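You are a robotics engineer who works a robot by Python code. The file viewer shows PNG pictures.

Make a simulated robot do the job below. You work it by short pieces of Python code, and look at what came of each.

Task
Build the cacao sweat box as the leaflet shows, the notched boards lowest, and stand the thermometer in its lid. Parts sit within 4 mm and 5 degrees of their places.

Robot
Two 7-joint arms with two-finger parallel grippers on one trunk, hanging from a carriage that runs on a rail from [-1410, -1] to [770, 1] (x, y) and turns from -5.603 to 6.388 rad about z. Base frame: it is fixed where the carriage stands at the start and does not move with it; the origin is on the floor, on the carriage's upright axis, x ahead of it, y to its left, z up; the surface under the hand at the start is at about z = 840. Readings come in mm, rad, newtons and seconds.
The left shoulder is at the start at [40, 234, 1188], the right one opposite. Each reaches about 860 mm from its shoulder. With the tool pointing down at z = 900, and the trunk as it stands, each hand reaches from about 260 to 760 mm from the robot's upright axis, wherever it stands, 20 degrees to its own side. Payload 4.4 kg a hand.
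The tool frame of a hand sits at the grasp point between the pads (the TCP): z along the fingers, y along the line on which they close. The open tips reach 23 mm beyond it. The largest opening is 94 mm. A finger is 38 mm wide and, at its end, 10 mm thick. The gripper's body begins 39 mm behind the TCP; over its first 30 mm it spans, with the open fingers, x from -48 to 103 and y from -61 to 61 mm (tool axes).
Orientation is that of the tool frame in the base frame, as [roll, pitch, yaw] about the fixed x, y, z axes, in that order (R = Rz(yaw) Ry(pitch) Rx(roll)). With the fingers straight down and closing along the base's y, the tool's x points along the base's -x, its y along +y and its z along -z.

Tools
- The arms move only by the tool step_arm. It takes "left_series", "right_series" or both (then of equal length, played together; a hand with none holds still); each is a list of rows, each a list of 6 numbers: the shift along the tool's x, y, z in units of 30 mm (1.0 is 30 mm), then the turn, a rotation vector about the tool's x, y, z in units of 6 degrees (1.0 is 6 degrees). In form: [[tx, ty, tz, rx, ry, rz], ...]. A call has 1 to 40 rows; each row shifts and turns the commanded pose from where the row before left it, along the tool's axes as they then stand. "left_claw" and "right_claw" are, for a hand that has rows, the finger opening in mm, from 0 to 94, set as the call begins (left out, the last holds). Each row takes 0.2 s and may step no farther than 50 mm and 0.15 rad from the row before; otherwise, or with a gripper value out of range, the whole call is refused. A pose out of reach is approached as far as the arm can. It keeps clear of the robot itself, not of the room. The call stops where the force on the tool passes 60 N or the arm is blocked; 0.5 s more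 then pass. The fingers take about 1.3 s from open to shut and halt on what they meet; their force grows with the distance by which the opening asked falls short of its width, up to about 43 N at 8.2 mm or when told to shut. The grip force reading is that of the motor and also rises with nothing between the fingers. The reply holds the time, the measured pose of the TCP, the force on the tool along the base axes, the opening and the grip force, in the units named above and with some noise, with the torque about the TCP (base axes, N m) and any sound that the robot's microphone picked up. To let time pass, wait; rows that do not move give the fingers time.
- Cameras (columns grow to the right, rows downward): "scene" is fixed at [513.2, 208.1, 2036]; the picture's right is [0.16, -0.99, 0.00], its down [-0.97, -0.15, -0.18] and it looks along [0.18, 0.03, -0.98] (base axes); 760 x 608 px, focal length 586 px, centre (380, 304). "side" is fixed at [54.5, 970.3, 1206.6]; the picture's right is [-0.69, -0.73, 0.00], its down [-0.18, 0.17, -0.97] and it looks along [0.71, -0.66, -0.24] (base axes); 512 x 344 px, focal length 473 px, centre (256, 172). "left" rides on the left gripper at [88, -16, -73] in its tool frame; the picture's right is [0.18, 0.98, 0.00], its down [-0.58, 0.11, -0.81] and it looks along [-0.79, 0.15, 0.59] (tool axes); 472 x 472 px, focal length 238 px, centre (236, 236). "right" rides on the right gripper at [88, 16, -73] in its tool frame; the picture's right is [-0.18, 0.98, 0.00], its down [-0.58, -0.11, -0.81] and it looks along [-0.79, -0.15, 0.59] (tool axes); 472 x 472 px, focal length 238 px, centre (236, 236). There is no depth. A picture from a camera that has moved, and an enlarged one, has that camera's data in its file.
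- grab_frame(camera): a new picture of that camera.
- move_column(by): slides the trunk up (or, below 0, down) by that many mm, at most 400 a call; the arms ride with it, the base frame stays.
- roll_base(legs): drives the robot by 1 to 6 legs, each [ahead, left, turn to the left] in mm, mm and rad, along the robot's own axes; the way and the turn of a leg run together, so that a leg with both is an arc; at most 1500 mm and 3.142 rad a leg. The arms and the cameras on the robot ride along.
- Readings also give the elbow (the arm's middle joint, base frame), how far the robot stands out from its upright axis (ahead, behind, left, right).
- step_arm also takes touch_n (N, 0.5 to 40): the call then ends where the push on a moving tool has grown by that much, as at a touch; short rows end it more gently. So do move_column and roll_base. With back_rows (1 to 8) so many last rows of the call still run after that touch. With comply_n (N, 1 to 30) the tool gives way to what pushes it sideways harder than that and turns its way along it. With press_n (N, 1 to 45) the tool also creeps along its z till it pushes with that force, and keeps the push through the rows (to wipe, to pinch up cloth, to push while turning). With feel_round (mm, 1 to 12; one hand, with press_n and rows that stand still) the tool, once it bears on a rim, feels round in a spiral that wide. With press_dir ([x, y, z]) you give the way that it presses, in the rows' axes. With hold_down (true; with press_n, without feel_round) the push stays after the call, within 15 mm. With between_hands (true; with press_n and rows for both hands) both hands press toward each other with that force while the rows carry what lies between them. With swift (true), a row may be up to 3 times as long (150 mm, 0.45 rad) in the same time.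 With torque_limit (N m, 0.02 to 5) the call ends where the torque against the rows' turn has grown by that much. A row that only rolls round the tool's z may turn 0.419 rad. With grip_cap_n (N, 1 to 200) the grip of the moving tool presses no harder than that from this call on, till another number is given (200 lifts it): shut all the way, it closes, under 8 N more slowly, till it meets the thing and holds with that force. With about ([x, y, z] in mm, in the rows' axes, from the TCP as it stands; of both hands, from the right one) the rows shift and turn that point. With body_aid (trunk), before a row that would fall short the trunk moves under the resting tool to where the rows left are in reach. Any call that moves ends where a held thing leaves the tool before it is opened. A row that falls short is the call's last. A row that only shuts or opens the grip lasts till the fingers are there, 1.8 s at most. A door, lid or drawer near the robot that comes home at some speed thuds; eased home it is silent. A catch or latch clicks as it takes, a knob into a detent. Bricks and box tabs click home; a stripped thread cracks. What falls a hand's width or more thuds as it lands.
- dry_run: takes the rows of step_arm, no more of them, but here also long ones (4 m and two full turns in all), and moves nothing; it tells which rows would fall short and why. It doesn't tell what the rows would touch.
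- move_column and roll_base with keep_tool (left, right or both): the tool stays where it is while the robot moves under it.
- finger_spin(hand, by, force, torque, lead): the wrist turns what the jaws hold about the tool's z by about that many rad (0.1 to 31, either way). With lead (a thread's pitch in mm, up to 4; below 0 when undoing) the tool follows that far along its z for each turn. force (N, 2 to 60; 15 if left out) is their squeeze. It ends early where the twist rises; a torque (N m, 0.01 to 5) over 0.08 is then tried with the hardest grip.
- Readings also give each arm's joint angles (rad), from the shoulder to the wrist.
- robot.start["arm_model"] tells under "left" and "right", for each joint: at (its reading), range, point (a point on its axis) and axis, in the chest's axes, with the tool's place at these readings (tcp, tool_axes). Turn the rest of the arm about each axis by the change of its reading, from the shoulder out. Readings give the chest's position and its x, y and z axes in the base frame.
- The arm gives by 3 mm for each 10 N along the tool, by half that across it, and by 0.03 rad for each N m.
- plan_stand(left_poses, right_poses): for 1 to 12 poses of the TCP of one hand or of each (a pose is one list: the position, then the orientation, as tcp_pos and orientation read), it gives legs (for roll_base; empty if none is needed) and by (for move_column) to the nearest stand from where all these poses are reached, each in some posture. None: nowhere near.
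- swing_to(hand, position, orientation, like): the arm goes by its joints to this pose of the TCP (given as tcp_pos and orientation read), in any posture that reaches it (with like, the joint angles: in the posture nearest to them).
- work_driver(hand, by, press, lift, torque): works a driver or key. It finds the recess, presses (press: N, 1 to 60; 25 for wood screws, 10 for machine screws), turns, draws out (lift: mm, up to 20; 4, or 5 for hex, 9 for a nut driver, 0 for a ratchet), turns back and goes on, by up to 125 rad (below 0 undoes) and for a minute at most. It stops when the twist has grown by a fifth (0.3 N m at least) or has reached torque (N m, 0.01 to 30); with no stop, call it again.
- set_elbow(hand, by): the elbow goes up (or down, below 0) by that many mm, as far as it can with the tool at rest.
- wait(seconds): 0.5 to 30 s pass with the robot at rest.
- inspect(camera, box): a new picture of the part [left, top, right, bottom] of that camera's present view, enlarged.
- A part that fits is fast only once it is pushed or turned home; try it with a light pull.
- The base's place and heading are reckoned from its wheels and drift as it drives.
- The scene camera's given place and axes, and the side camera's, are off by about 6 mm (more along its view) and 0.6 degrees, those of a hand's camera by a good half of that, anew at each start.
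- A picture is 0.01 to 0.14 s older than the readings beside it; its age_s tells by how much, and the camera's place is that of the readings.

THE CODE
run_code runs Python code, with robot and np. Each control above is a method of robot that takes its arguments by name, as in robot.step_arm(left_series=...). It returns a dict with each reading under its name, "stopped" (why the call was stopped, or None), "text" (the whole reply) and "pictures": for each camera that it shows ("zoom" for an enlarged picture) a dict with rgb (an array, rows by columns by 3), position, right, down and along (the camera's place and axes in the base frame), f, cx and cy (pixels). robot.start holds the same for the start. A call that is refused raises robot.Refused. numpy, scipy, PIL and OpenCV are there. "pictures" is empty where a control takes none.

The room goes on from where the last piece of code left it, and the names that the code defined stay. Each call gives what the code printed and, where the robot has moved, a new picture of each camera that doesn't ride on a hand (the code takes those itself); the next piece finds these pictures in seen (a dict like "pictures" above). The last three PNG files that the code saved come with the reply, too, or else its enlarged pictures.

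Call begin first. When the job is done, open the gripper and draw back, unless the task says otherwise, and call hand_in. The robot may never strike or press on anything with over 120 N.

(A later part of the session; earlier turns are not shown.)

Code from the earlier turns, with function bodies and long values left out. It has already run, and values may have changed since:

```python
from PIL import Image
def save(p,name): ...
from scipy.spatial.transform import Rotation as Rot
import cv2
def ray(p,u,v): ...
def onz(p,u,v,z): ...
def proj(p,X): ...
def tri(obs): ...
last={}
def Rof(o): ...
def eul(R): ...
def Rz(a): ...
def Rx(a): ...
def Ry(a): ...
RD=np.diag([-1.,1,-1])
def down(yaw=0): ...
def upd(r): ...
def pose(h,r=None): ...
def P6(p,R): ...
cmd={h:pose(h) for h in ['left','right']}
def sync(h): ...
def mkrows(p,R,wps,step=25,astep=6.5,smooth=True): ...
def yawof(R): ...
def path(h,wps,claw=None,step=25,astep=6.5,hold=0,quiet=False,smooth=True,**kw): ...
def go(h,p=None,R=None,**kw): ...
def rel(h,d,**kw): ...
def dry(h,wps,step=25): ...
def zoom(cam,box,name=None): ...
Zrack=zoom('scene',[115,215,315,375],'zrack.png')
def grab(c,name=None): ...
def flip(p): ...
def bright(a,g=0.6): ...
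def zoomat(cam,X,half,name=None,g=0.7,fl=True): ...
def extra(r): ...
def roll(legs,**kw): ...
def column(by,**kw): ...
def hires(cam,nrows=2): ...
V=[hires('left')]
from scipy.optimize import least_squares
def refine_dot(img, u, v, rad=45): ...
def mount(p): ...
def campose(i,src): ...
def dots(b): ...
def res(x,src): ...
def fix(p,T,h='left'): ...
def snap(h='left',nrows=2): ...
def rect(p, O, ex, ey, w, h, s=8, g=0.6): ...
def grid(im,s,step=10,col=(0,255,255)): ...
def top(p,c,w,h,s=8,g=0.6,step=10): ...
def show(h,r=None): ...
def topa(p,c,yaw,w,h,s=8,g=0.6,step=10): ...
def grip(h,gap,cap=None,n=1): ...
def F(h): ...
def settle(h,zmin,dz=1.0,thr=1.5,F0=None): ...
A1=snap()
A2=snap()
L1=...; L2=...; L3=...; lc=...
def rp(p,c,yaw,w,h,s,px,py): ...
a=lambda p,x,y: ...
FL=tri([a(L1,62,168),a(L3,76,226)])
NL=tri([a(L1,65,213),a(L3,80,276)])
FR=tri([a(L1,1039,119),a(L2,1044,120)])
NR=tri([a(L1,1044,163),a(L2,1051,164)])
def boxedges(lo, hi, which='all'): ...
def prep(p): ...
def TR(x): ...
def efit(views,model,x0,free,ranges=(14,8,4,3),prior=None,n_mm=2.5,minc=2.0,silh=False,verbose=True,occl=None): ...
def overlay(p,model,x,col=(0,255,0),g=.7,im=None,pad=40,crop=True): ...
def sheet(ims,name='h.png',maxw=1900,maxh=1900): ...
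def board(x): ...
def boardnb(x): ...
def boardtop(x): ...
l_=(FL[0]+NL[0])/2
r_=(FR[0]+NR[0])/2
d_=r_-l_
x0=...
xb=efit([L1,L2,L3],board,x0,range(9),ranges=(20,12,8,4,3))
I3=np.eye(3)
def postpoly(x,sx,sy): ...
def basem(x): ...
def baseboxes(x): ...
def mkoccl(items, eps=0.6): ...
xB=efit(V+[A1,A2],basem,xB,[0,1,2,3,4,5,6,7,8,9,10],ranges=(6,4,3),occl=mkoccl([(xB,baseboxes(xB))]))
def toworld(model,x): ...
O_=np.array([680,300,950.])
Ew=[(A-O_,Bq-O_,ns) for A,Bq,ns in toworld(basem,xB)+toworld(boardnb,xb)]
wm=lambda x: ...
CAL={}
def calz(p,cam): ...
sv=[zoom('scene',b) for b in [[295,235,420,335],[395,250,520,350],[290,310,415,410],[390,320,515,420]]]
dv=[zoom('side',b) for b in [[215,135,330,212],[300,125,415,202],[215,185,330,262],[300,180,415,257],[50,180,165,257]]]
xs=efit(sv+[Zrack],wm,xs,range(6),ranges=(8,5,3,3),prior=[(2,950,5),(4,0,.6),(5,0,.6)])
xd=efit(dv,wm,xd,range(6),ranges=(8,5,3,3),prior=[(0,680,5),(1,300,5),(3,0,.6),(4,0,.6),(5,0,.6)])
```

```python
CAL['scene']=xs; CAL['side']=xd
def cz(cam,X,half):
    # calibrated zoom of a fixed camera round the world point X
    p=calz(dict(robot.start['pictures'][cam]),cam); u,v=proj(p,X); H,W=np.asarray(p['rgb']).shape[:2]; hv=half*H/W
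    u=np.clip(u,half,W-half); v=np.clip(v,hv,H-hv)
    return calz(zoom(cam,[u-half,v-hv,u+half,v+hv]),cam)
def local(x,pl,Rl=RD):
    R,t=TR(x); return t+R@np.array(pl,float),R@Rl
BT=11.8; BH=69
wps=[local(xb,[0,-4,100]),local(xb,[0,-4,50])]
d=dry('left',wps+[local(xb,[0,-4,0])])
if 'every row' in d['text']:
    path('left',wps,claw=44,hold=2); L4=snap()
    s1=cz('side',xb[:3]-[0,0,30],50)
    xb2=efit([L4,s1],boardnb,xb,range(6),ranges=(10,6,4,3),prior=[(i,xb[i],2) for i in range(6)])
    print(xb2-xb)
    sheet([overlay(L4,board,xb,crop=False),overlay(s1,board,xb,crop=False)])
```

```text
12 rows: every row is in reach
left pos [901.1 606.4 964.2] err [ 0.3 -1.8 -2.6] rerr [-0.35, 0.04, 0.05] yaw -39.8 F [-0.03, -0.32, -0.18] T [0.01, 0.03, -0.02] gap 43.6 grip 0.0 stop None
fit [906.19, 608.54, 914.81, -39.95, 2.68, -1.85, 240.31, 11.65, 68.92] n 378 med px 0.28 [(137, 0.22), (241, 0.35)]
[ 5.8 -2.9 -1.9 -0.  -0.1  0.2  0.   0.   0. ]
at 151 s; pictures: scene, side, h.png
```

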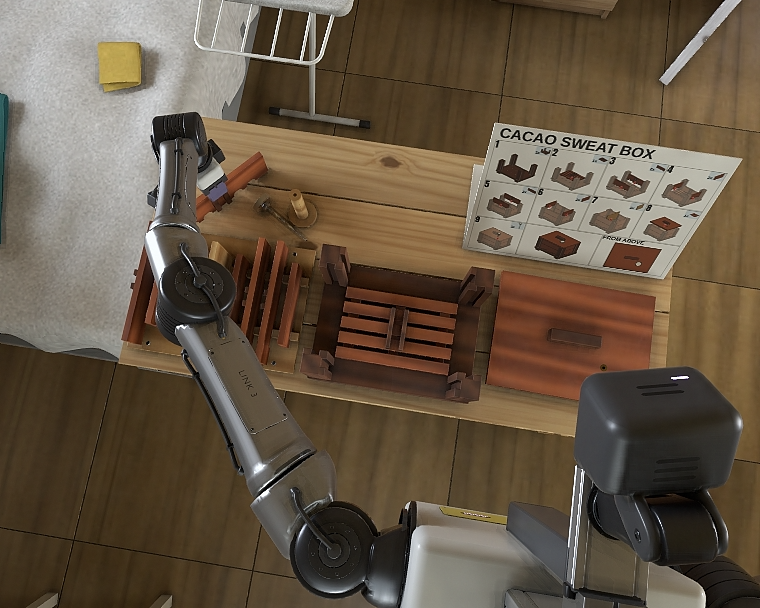

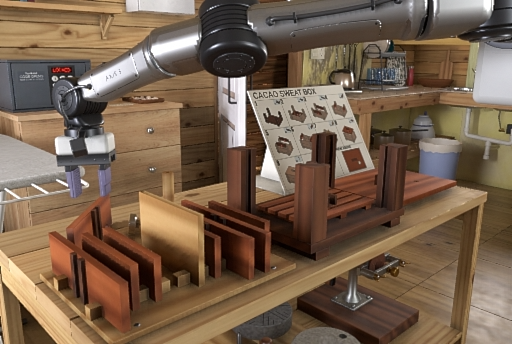

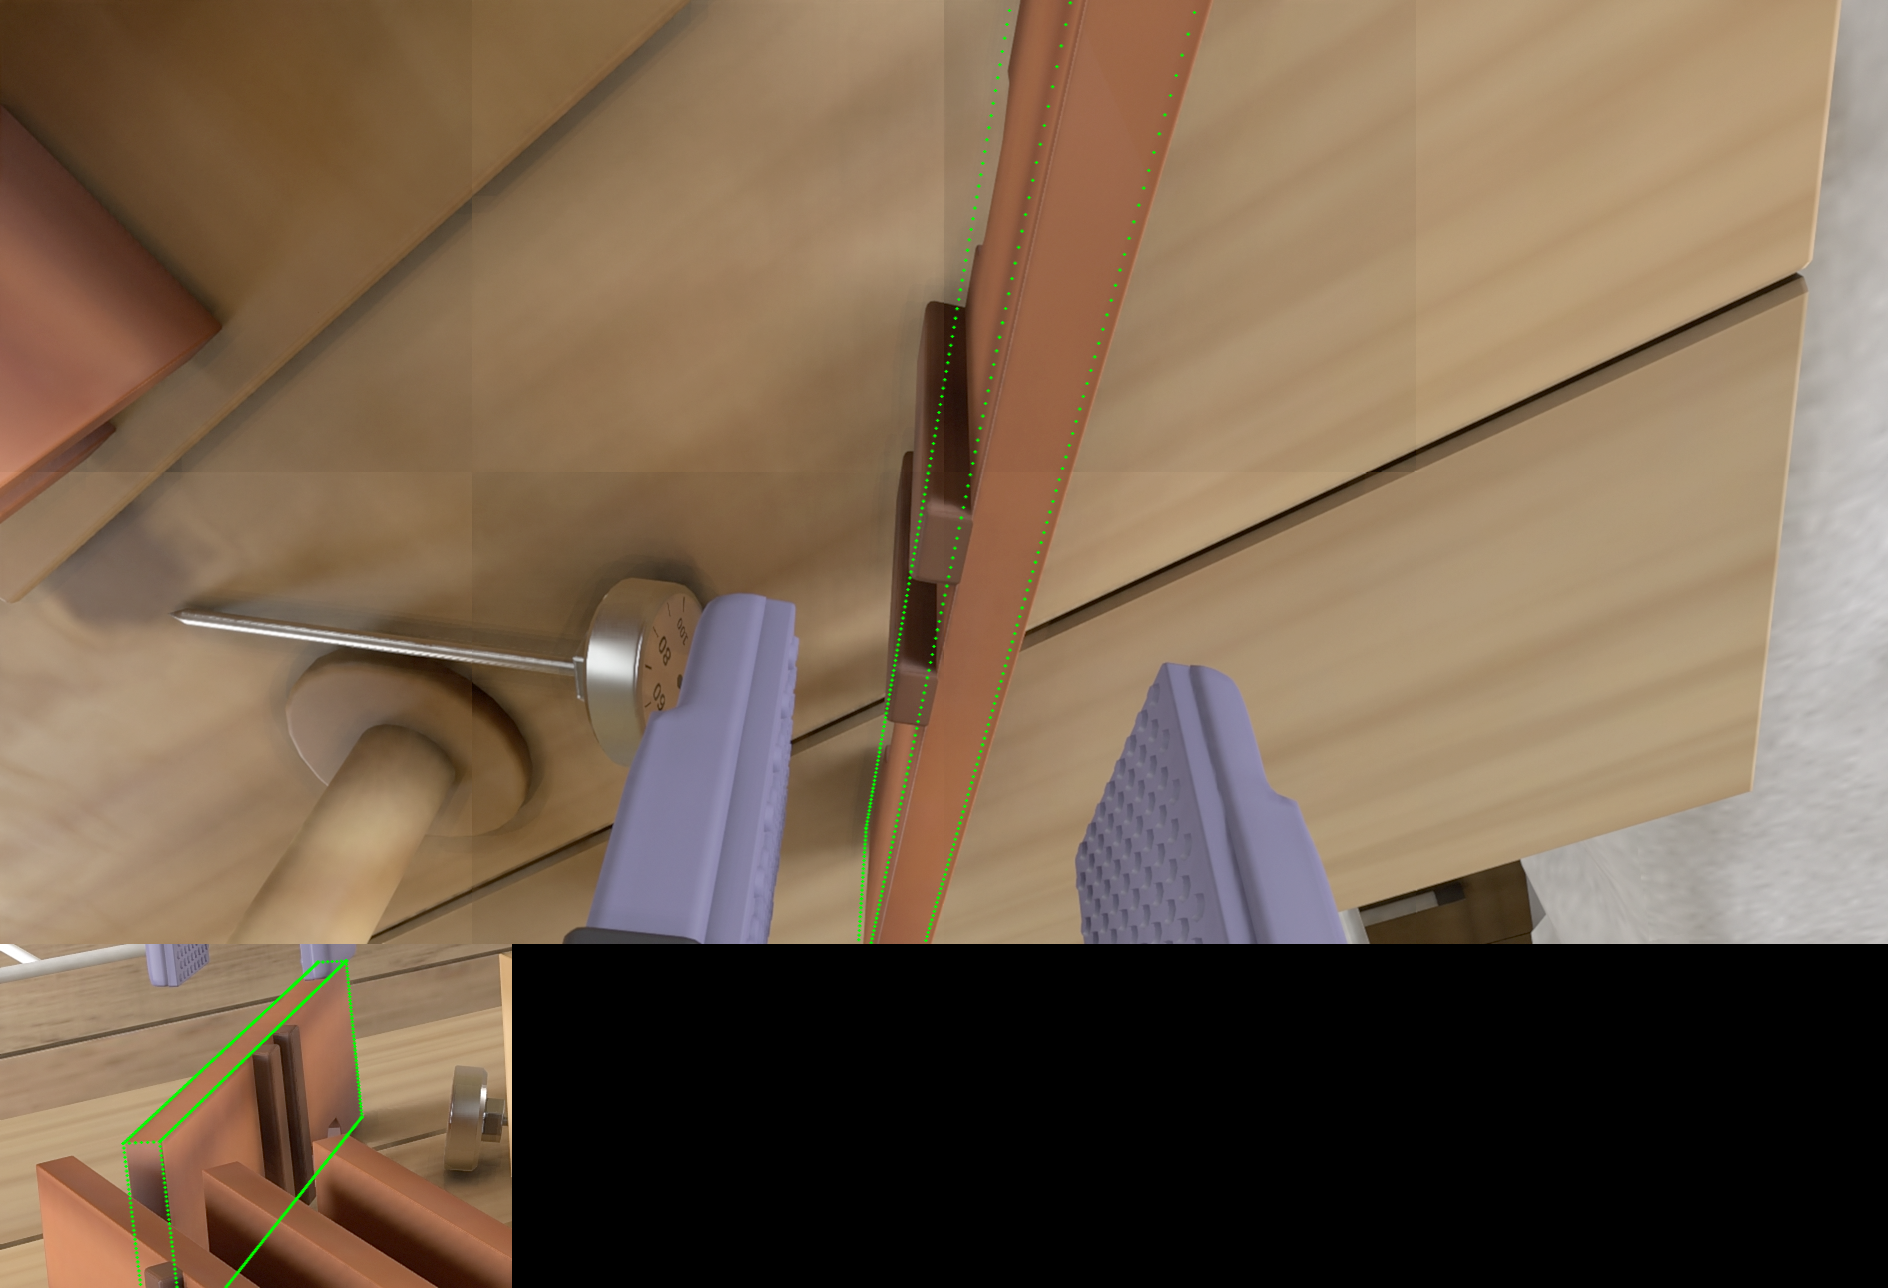

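```python
r=go('left',*local(xb,[0,-3.3,-1]),touch_n=4,step=8,hold=2)
if not r['stopped']:
    grip('left',0,40)
    print(last['left_torque'])
    if 16<last['left_finger_gap']<23:
        Tg=(cmd['left'][0].copy(),cmd['left'][1].copy())
        rel('left',[0,0,12],step=4,hold=3)
        rel('left',[0,0,100],step=15,hold=3)
z=zoomat('side',cmd['left'][0]-[0,0,30],70,'s.png')
```

```text
left pos [898.4 607.6 913.9] err [ 0.2 -1.3 -1.9] rerr [-0.28, 0.21, -0.01] yaw -39.9 F [0.36, 0.59, 0.06] T [-0.02, -0.02, -0.02] gap 43.6 grip 0.1 stop None
left pos [898.6 607.4 914. ] err [ 0.4 -1.5 -1.8] rerr [-0.28, 0.21, -0.01] yaw -39.9 F [0.05, 0.31, 0.06] T [0.0, 0.03, 0.01] gap 18.3 grip 42.9 stop None
[0.0, 0.03, 0.01]
left pos [898.2 608.3 926.2] err [ 0.  -0.6 -1.6] rerr [-0.28, 0.21, -0.01] yaw -39.9 F [-0.31, 0.17, -0.84] T [0.01, 0.0, 0.02] gap 18.3 grip 42.7 stop None
left pos [ 898.9  607.7 1025.3] err [ 0.7 -1.2 -2.5] rerr [-0.28, 0.21, -0.01] yaw -39.9 F [0.01, -0.03, -1.09] T [0.0, 0.0, 0.0] gap 18.3 grip 43.2 stop None
at 161 s; pictures: scene, side, s.png
```

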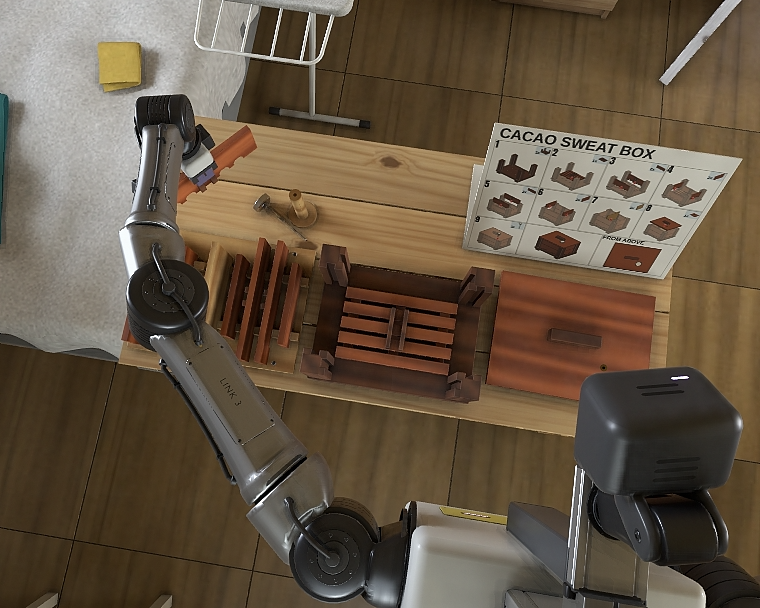

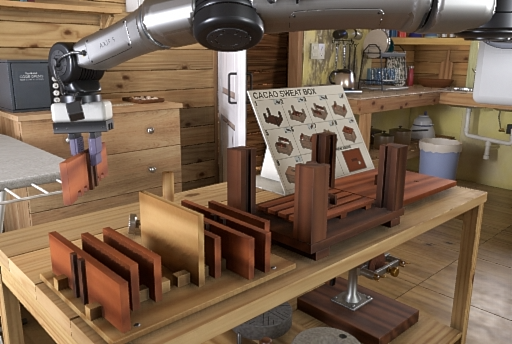

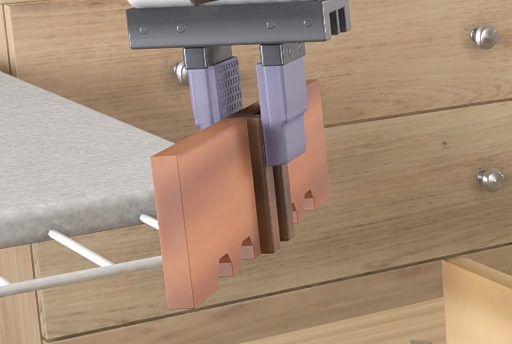

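```python
def pose2x(R,t,dims):
    e=Rot.from_matrix(R).as_euler('ZYX',degrees=True); return np.r_[t,e,dims]
class Held: pass
def hold_set(h,pl,Rl,dims):
    Hd=Held(); Hd.h=h; Hd.pl=np.array(pl,float); Hd.Rl=Rl; Hd.dims=np.array(dims,float); return Hd
def part_x(Hd):
    t,R=cmd[Hd.h]; Rp=R@Hd.Rl.T; return pose2x(Rp,t-Rp@Hd.pl,Hd.dims)
def tool_for(Hd,loc,yaw):
    # tool pose that puts the part's origin at loc (box frame: origin at post tops) with that yaw
    RB,tB=TR(xB); Rp=RB@Rz(yaw); return tB+RB@np.array(loc,float)+Rp@Hd.pl,Rp@Hd.Rl
def inbox(x):
    RB,tB=TR(xB); R,t=TR(x); return pose2x(RB.T@R,RB.T@(t-tB),x[6:])
def corners(x):
    xx=inbox(x); R,t=TR(xx); return np.array([R@[s*x[6]/2,0,-x[8]]+t for s in(-1,1)])
def hold_update(Hd,x):
    R,t=TR(x); tt,Rt=cmd[Hd.h]; Hd.pl=R.T@(tt-t); Hd.Rl=R.T@Rt
def measure(Hd,hand=True,extra_occ=[],sheetit=True,free=range(6),ranges=(12,8,4,3)):
    x=part_x(Hd); R,t=TR(x); L=x[6]; vs=[]
    ends=[t+R@[s*(L/2-35),0,-x[8]/2] for s in(-1,1)]
    if hand: vs.append(snap(Hd.h))
    else: upd(robot.wait(seconds=0.6))
    vs+=[cz('side',e,50) for e in ends]+[cz('scene',e,63) for e in ends]
    occ=mkoccl([(xB,baseboxes(xB))]+extra_occ)
    x2=efit(vs,board,x,free,ranges=ranges,prior=[(i,x[i],3) for i in range(6)],occl=occ)
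    print('expected',np.round(inbox(x)[:6],2).tolist(),'\nmeasured',np.round(inbox(x2)[:6],2).tolist(),'\nbottom ends',np.round(corners(x2),2).tolist())
    if sheetit:
        ims=[overlay(p,board,x2,crop=(i==0 and hand)) for i,p in enumerate(vs)]
        sheet(ims[int(hand):]+ims[:int(hand)])
    Hd.vs=vs
    return x2
H1=hold_set('left',[0,-3.5,-1],RD,[240.2,BT,BH])
hov=tool_for(H1,[95,0,BH+10],-90)
wps=[([898,608,1110],down(-45)),([800,300,1120],down(-80)),(hov[0]+[0,0,20],hov[1]),hov]
d=dry('left',wps+[tool_for(H1,[95,0,-71],-90)])
if 'every row' in d['text']:
    path('left',wps,step=22,hold=2)
    xm=measure(H1)
```

```text
18 rows: every row is in reach
left pos [ 770.   200.2 1089.7] err [-1.8 -0.7 -2.8] rerr [-0.35, -0.18, 0.19] yaw -89.7 F [0.44, -0.08, -1.52] T [-0.04, 0.0, -0.01] gap 18.3 grip 42.8 stop None
fit [775.74, 200.13, 1092.42, -90.22, 0.07, -1.97, 240.2, 11.8, 69.0] n 696 med px 0.70 [(68, 1.19), (187, 0.55), (156, 0.31), (129, 0.89), (156, 0.85)]
expected [95.0, -0.0, 79.0, -90.0, 0.0, 0.0] 
measured [95.45, -0.78, 77.93, -90.33, -0.11, -1.94] 
bottom ends [[93.82, 119.2, 8.75], [92.42, -120.99, 9.19]]
at 168 s; pictures: scene, side, h.png
```

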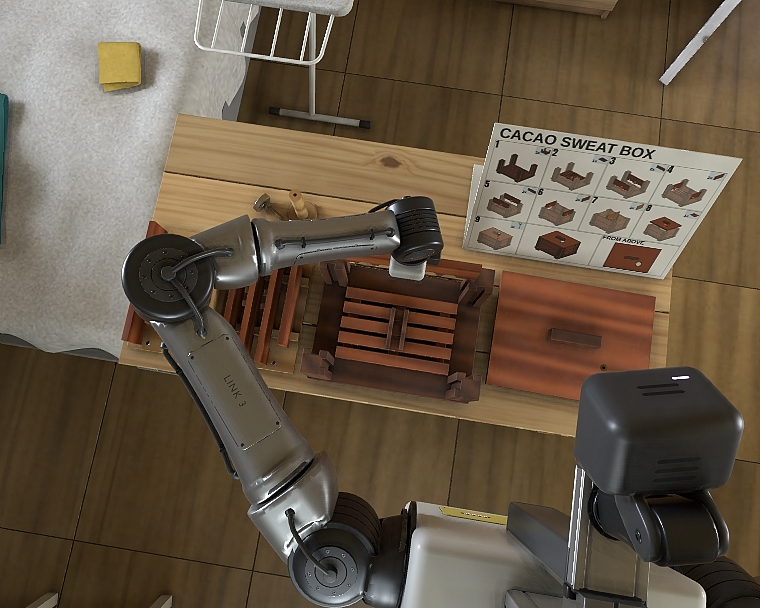

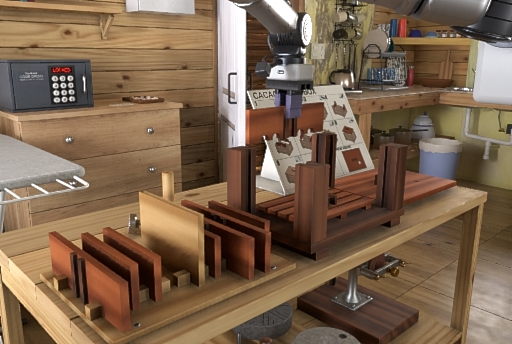

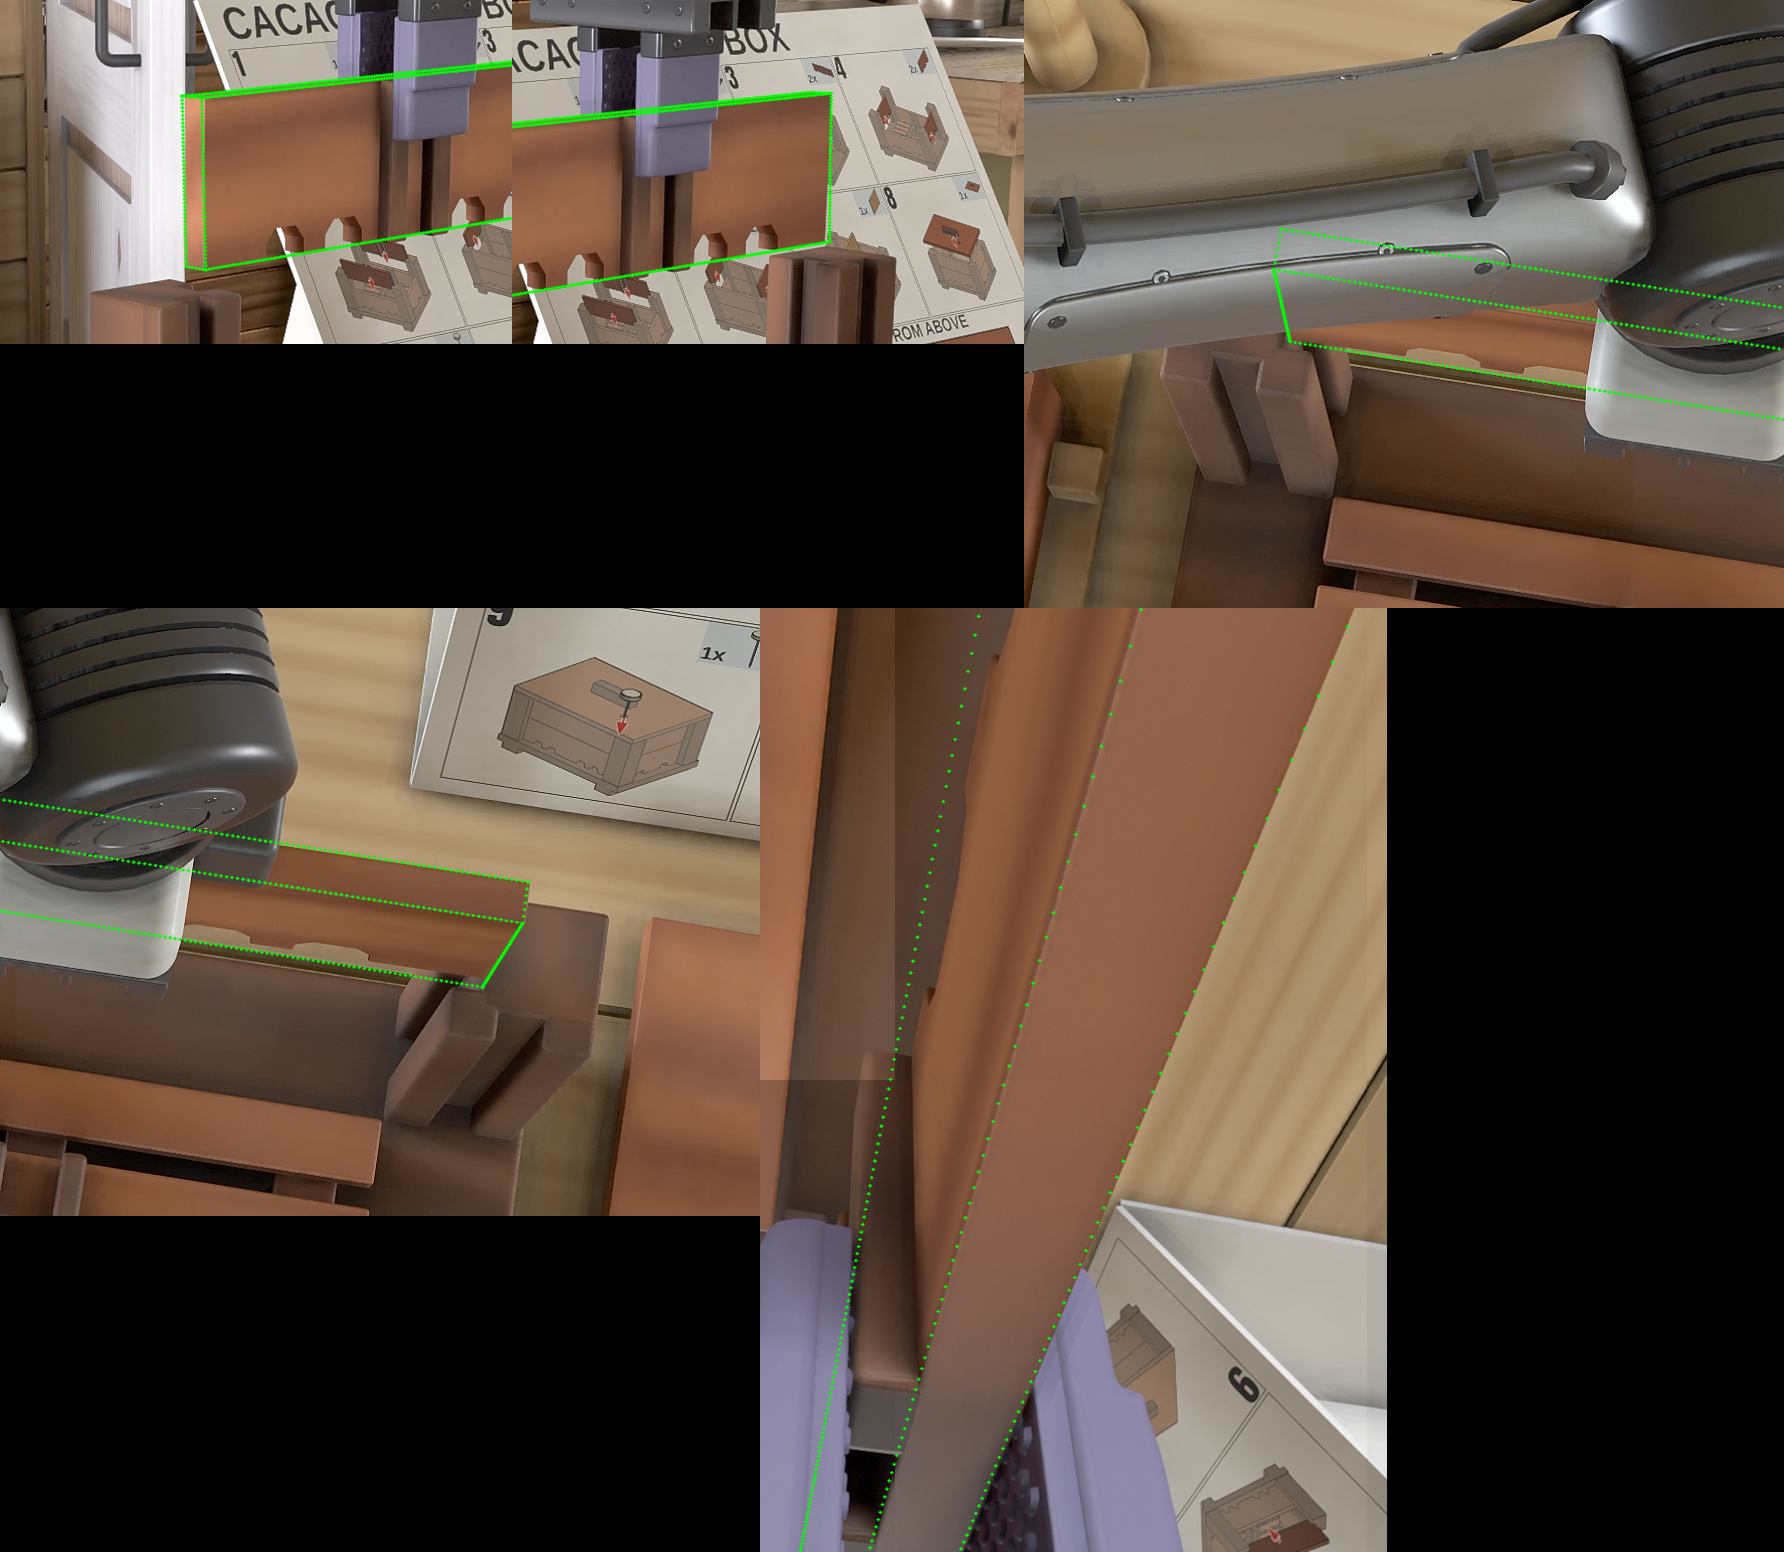

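```python
vs=H1.vs; x=part_x(H1)
for nm,v,fr in [('hand',[vs[0]],[0,3,5]),('side',vs[1:3],[1,2,4,5]),('scene',[vs[4]],[0,1,3,5])]:
    for st in (x,xm):
        x2=efit(v,board,st,fr,ranges=(20,12,8,4,3),verbose=False); print(nm,np.round(inbox(x2)[:6],2).tolist())
a=cz('side',[775,320,1050],43); b=cz('side',[775,80,1050],43)
ims=[]
for p in (a,b):
    q=dict(p); q['rgb']=cv2.resize(np.asarray(p['rgb']),None,fx=1.8,fy=1.8,interpolation=cv2.INTER_CUBIC); q['f']*=1.8;q['cx']*=1.8;q['cy']*=1.8
    im=overlay(q,board,x,col=(0,255,255),crop=False); im=overlay(q,basem,xB,im=im,crop=False); ims.append(im)
ims.append(overlay(vs[0],board,x,col=(0,255,255)))
ims.append(overlay(vs[4],board,x,col=(0,255,255),crop=False))
sheet(ims)
```

```text
hand [95.49, -0.0, 79.0, -90.09, 0.0, 1.18]
hand [95.77, -0.78, 77.93, -90.03, -0.11, -0.14]
side [95.01, 5.18, 78.57, -90.0, -0.08, -10.71]
side [95.46, 4.64, 78.47, -90.33, -0.14, -10.98]
scene [93.96, -0.87, 79.0, -89.78, -0.0, -1.23]
scene [94.24, -0.94, 77.93, -89.8, -0.11, -1.24]
at 168 s; pictures: h.png
```

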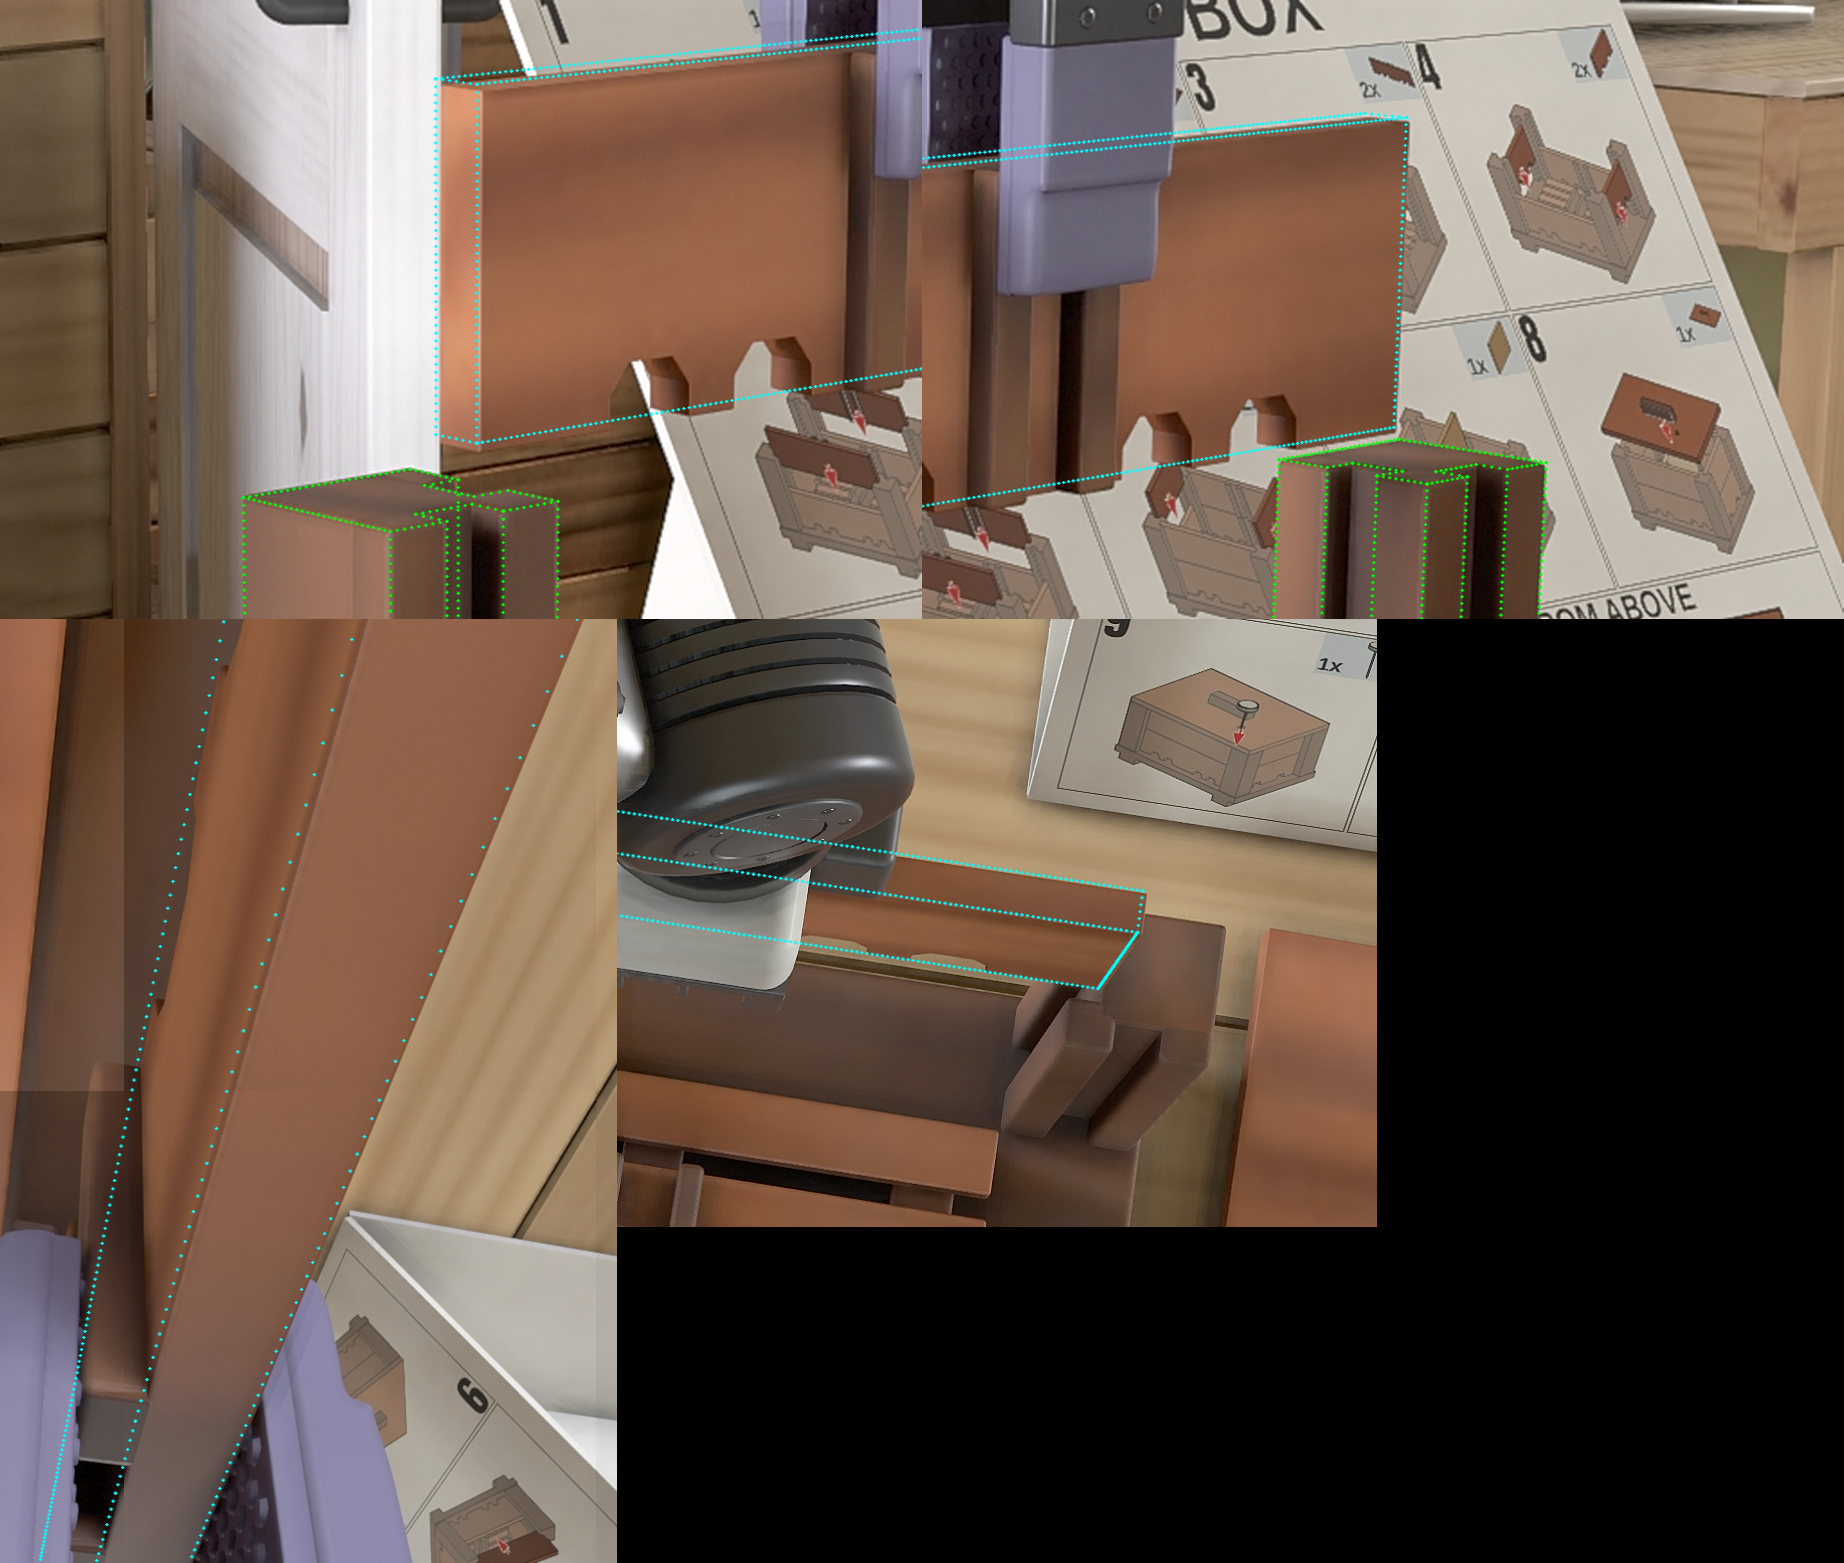

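```python
def tboard(x,which='all'):
    E=[]
    for A,Bq,ns in boxedges([-x[6]/2,-x[7]/2,-x[8]],[x[6]/2,x[7]/2,0],which):
        o=[]
        for P in(A,Bq):
            P=P.copy()
            if P[2]<0: P[0]-=np.sign(P[0])*x[9]; P[1]-=np.sign(P[1])*x[10]
            o.append(P)
        E.append((o[0],o[1],ns))
    return E
xt=efit([L1,L2,L3],tboard,np.r_[xb,0,0],range(11),ranges=(8,4,3))
xt2=efit(vs[1:3]+[a,b,vs[4]],tboard,np.r_[x,1,0],range(11),ranges=(10,6,4,3),occl=mkoccl([(xB,baseboxes(xB))]),prior=[(i,x[i],2) for i in range(6)]); print(np.round(inbox(xt2),2).tolist())
R,t=TR(xb)
sheet([grid(rect(L1,t+R@[0,-5.8,-35],R[:,0],R[:,2],260,90,7),7),grid(rect(L3,t+R@[0,5.8,-35],R[:,0],R[:,2],260,90,7),7)])
```

```text
fit [900.38, 611.43, 916.7, -39.94, 2.78, -2.03, 240.39, 11.65, 68.99, 0.06, 0.03] n 832 med px 0.32 [(319, 0.22), (229, 0.6), (284, 0.32)]
fit [773.08, 201.73, 1092.72, -88.75, 0.3, -0.27, 244.22, 11.82, 69.15, -0.39, 0.07] n 796 med px 0.29 [(178, 0.2), (158, 0.18), (170, 0.17), (125, 0.29), (165, 0.82)]
[92.8, 0.82, 78.22, -88.86, 0.12, -0.24, 244.22, 11.82, 69.15, -0.39, 0.07]
at 168 s; pictures: h.png
```

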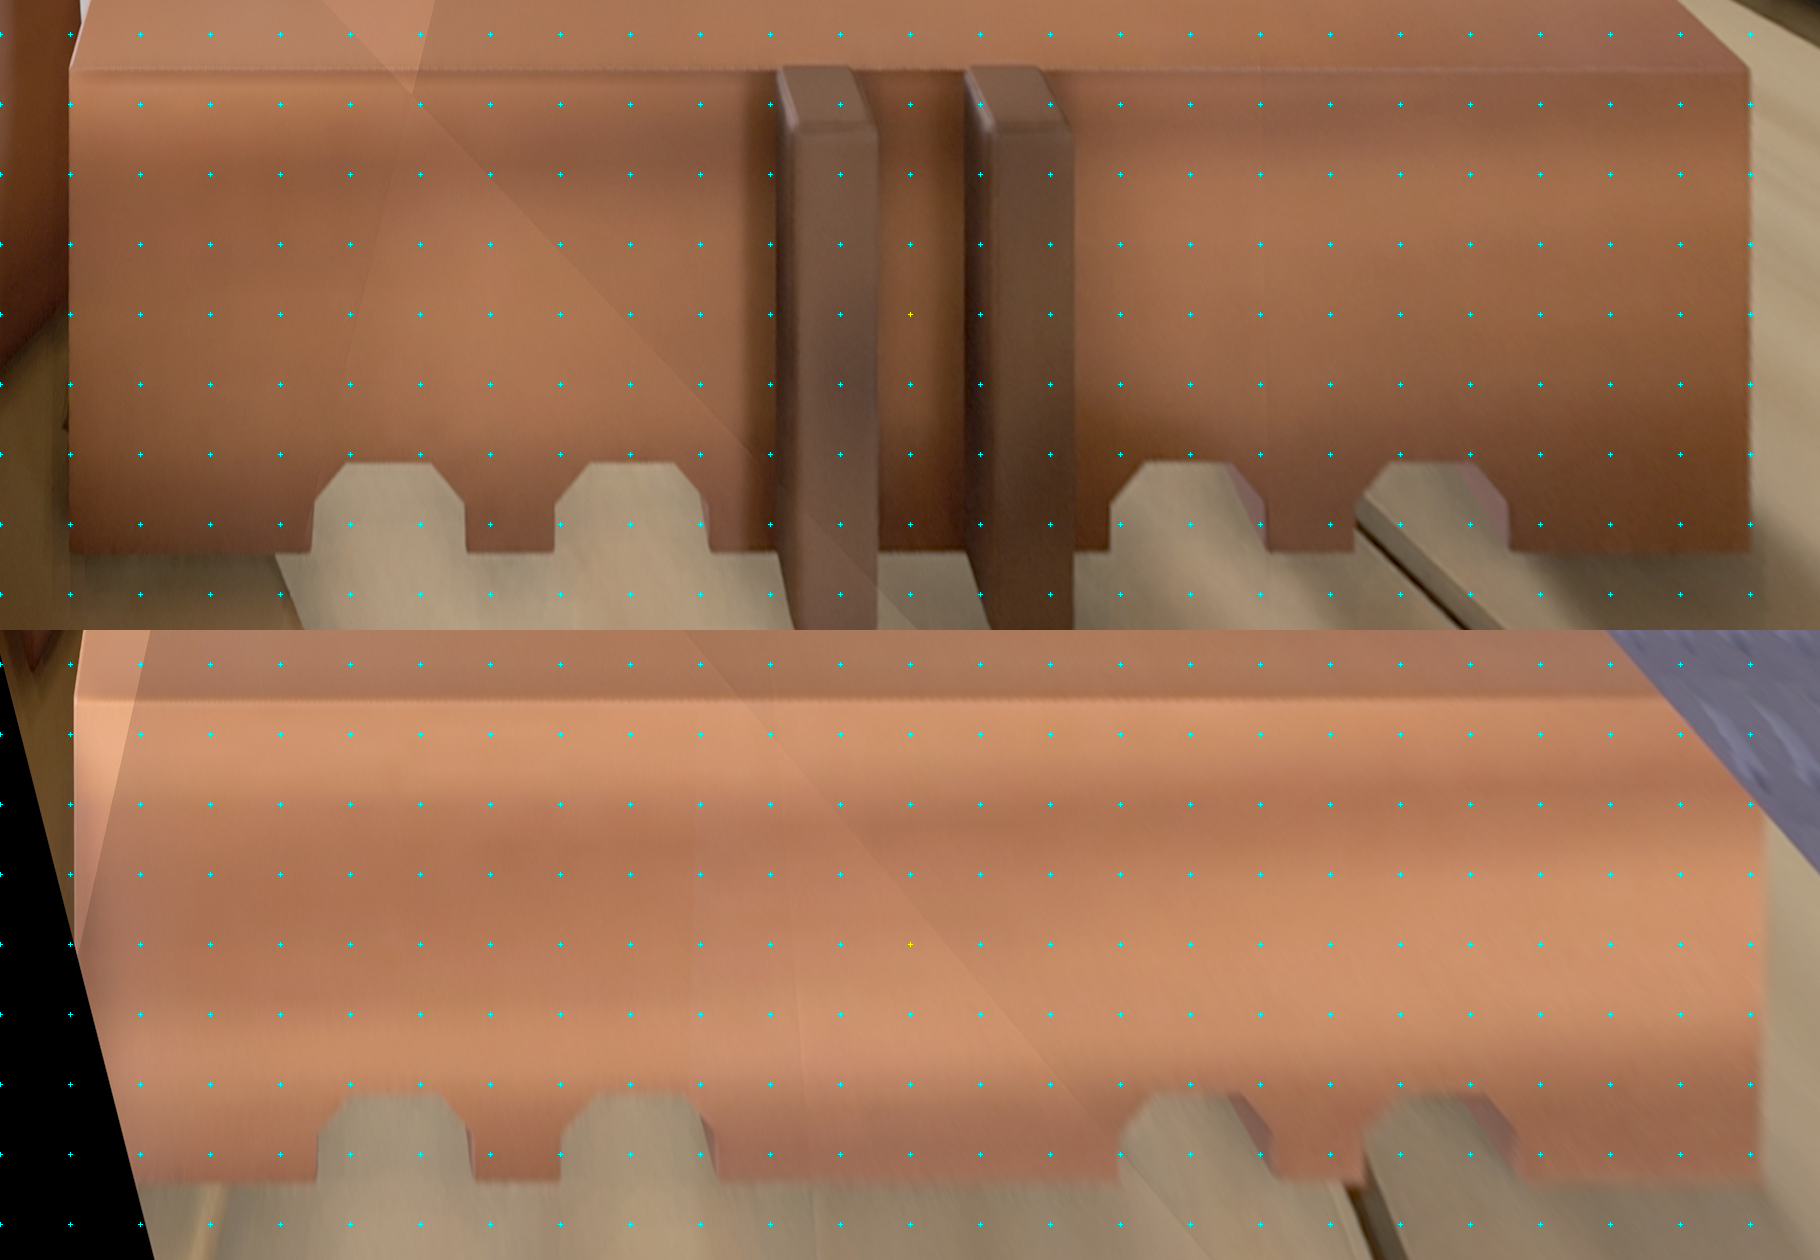

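```python
def FT(h): return np.r_[F(h),last[h+'_torque']]
def base_ft(h,n=3):
    v=[]
    for i in range(n): upd(robot.wait(seconds=0.5)); v.append(FT(h))
    return np.mean(v,0)
def creep(Hd,xy,yaw,zs,ft0,fth=1.2,tth=0.09):
    # zs: heights of the part's bottom over the post tops
    for z in zs:
        r=go(Hd.h,*tool_for(Hd,[xy[0],xy[1],z+Hd.dims[2]],yaw),hold=4,quiet=True,step=5)
        d=FT(Hd.h)-ft0
        print('  zb %.1f'%z,np.round(d[:3],1).tolist(),np.round(d[3:],2).tolist())
        if r['stopped'] or d[2]>fth or np.hypot(d[0],d[1])>3 or np.hypot(d[3],d[4])>tth: return z
    return None
H1.pl=np.array([-0.8,-3.6,0.0])
go('left',*tool_for(H1,[95.2,0,BH+4],-90),hold=2)
ft0=base_ft('left'); print(ft0)
zc=creep(H1,[95.2,0],-90,[2,1,0,-1,-2,-3,-4,-6,-9],ft0); print(zc)
a=cz('side',[775,320,1020],43); b=cz('side',[775,80,1020],43); c=cz('scene',[775,80,1020],63)
sheet([bright(p['rgb'],.7) for p in (a,b,c)])
```

```text
left pos [ 771.4  203.1 1086.7] err [-0.5  1.4 -0.8] rerr [-0.35, -0.18, 0.19] yaw -89.7 F [-0.27, -0.14, -1.32] T [0.02, -0.01, -0.01] gap 18.3 grip 42.9 stop None
[-0.  -0.  -1.4  0.   0.   0. ]
  zb 2.0 [0.1, 0.1, 0.1] [-0.03, -0.01, 0.02]
  zb 1.0 [0.1, 0.1, 0.3] [0.0, -0.0, -0.01]
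  zb 0.0 [0.3, 0.2, -0.2] [-0.01, -0.01, 0.02]
  zb -1.0 [0.0, -0.1, 0.1] [0.03, 0.02, -0.01]
  zb -2.0 [-0.0, 0.2, 0.2] [0.03, 0.04, -0.0]
  zb -3.0 [-0.1, 0.4, 0.5] [0.03, -0.01, 0.02]
  zb -4.0 [0.2, -0.2, 0.1] [-0.03, 0.04, -0.02]
  zb -6.0 [-0.1, -0.0, 0.3] [0.0, -0.01, -0.02]
  zb -9.0 [-0.2, 0.3, 0.3] [-0.03, -0.01, -0.03]
None
at 181 s; pictures: scene, side, h.png
```

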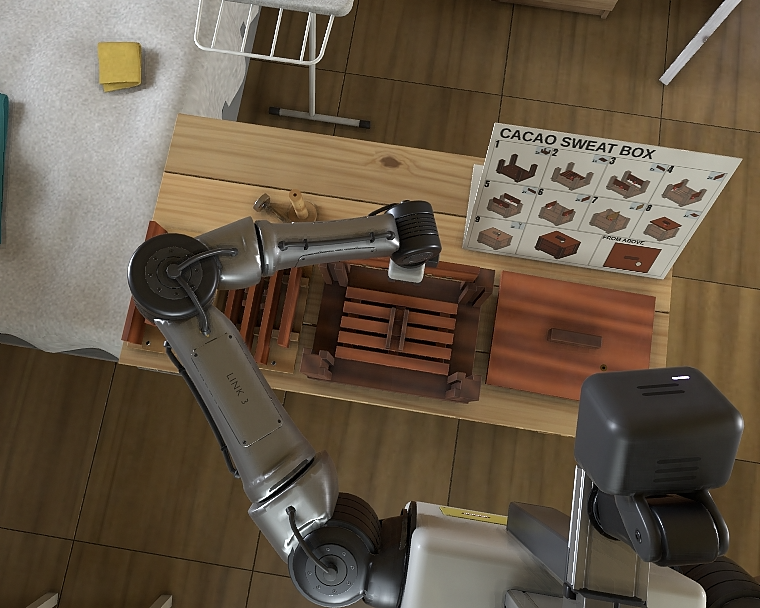

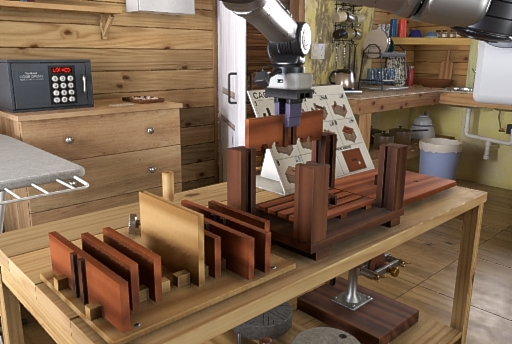

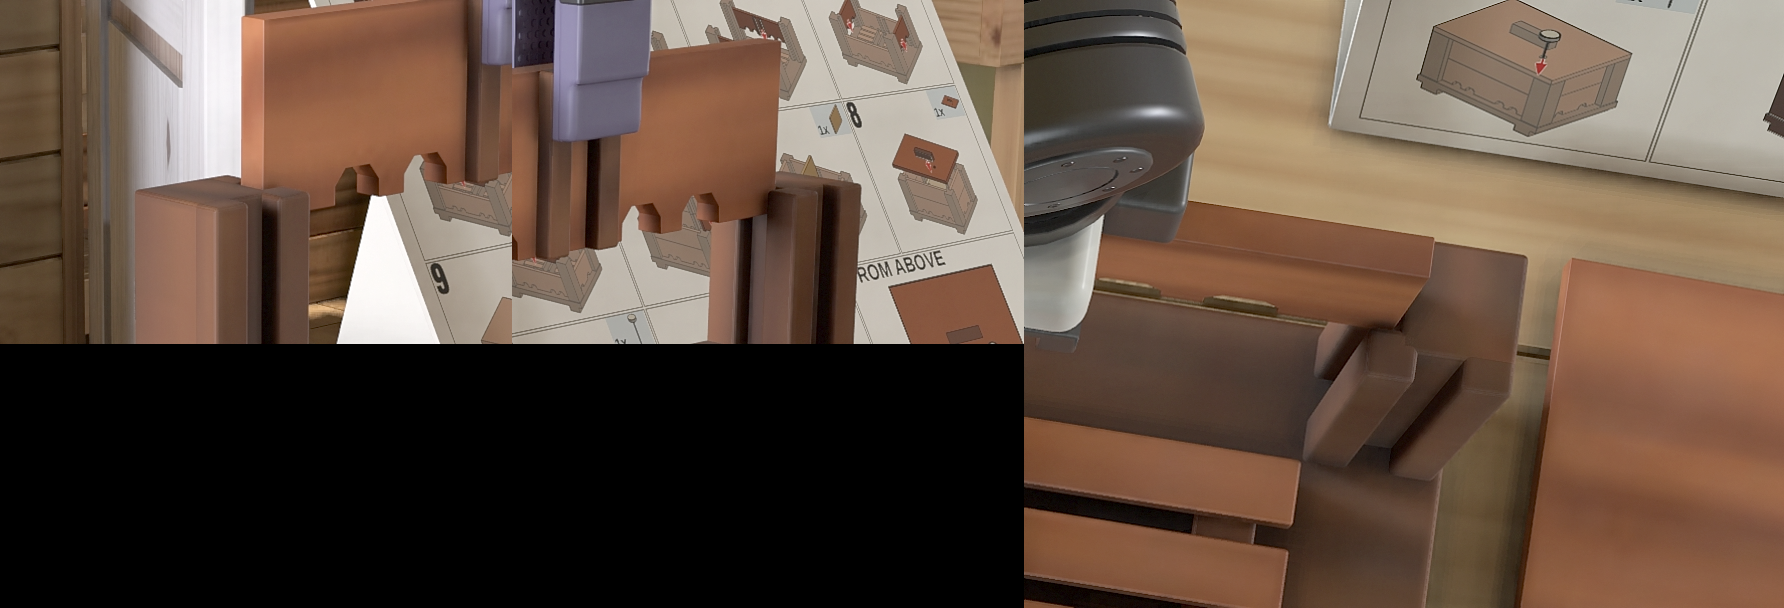

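```python
def slide(Hd,xy,yaw,z0,z1,ft0,touch=4):
    for z in list(np.arange(z0-30,z1,-30))+[z1]:
        r=go(Hd.h,*tool_for(Hd,[xy[0],xy[1],z+Hd.dims[2]],yaw),hold=3,quiet=True,step=8,touch_n=touch)
        d=FT(Hd.h)-ft0
        print('  zb %.1f'%z,np.round(d[:3],1).tolist(),np.round(d[3:],2).tolist())
        if r['stopped'] or np.linalg.norm(d[:3])>3: return False
    return True
if slide(H1,[95.2,0],-90,-9,-135,ft0):
    zc=creep(H1,[95.2,0],-90,np.arange(-137,-145,-1),ft0,fth=1.2,tth=0.3); print(zc)
a=cz('side',[680,200,950],110); c=cz('scene',[775,100,960],63)
sheet([bright(p['rgb'],.7) for p in (a,c)])
```

```text
zb -39.0 [0.1, -0.1, -0.3] [0.02, 0.02, -0.01]
  zb -69.0 [-0.2, -0.5, 0.2] [0.0, 0.03, -0.01]
  zb -99.0 [0.1, 0.2, 0.5] [0.0, -0.0, 0.01]
  zb -129.0 [-0.1, 0.0, 0.0] [0.05, -0.01, 0.01]
  zb -135.0 [-0.0, -0.2, -0.2] [-0.01, -0.0, -0.03]
  zb -137.0 [0.0, 0.1, -0.0] [-0.01, 0.01, -0.0]
  zb -138.0 [0.4, -0.1, 1.8] [0.09, -0.0, -0.01]
-138
at 193 s; pictures: scene, side, h.png
```

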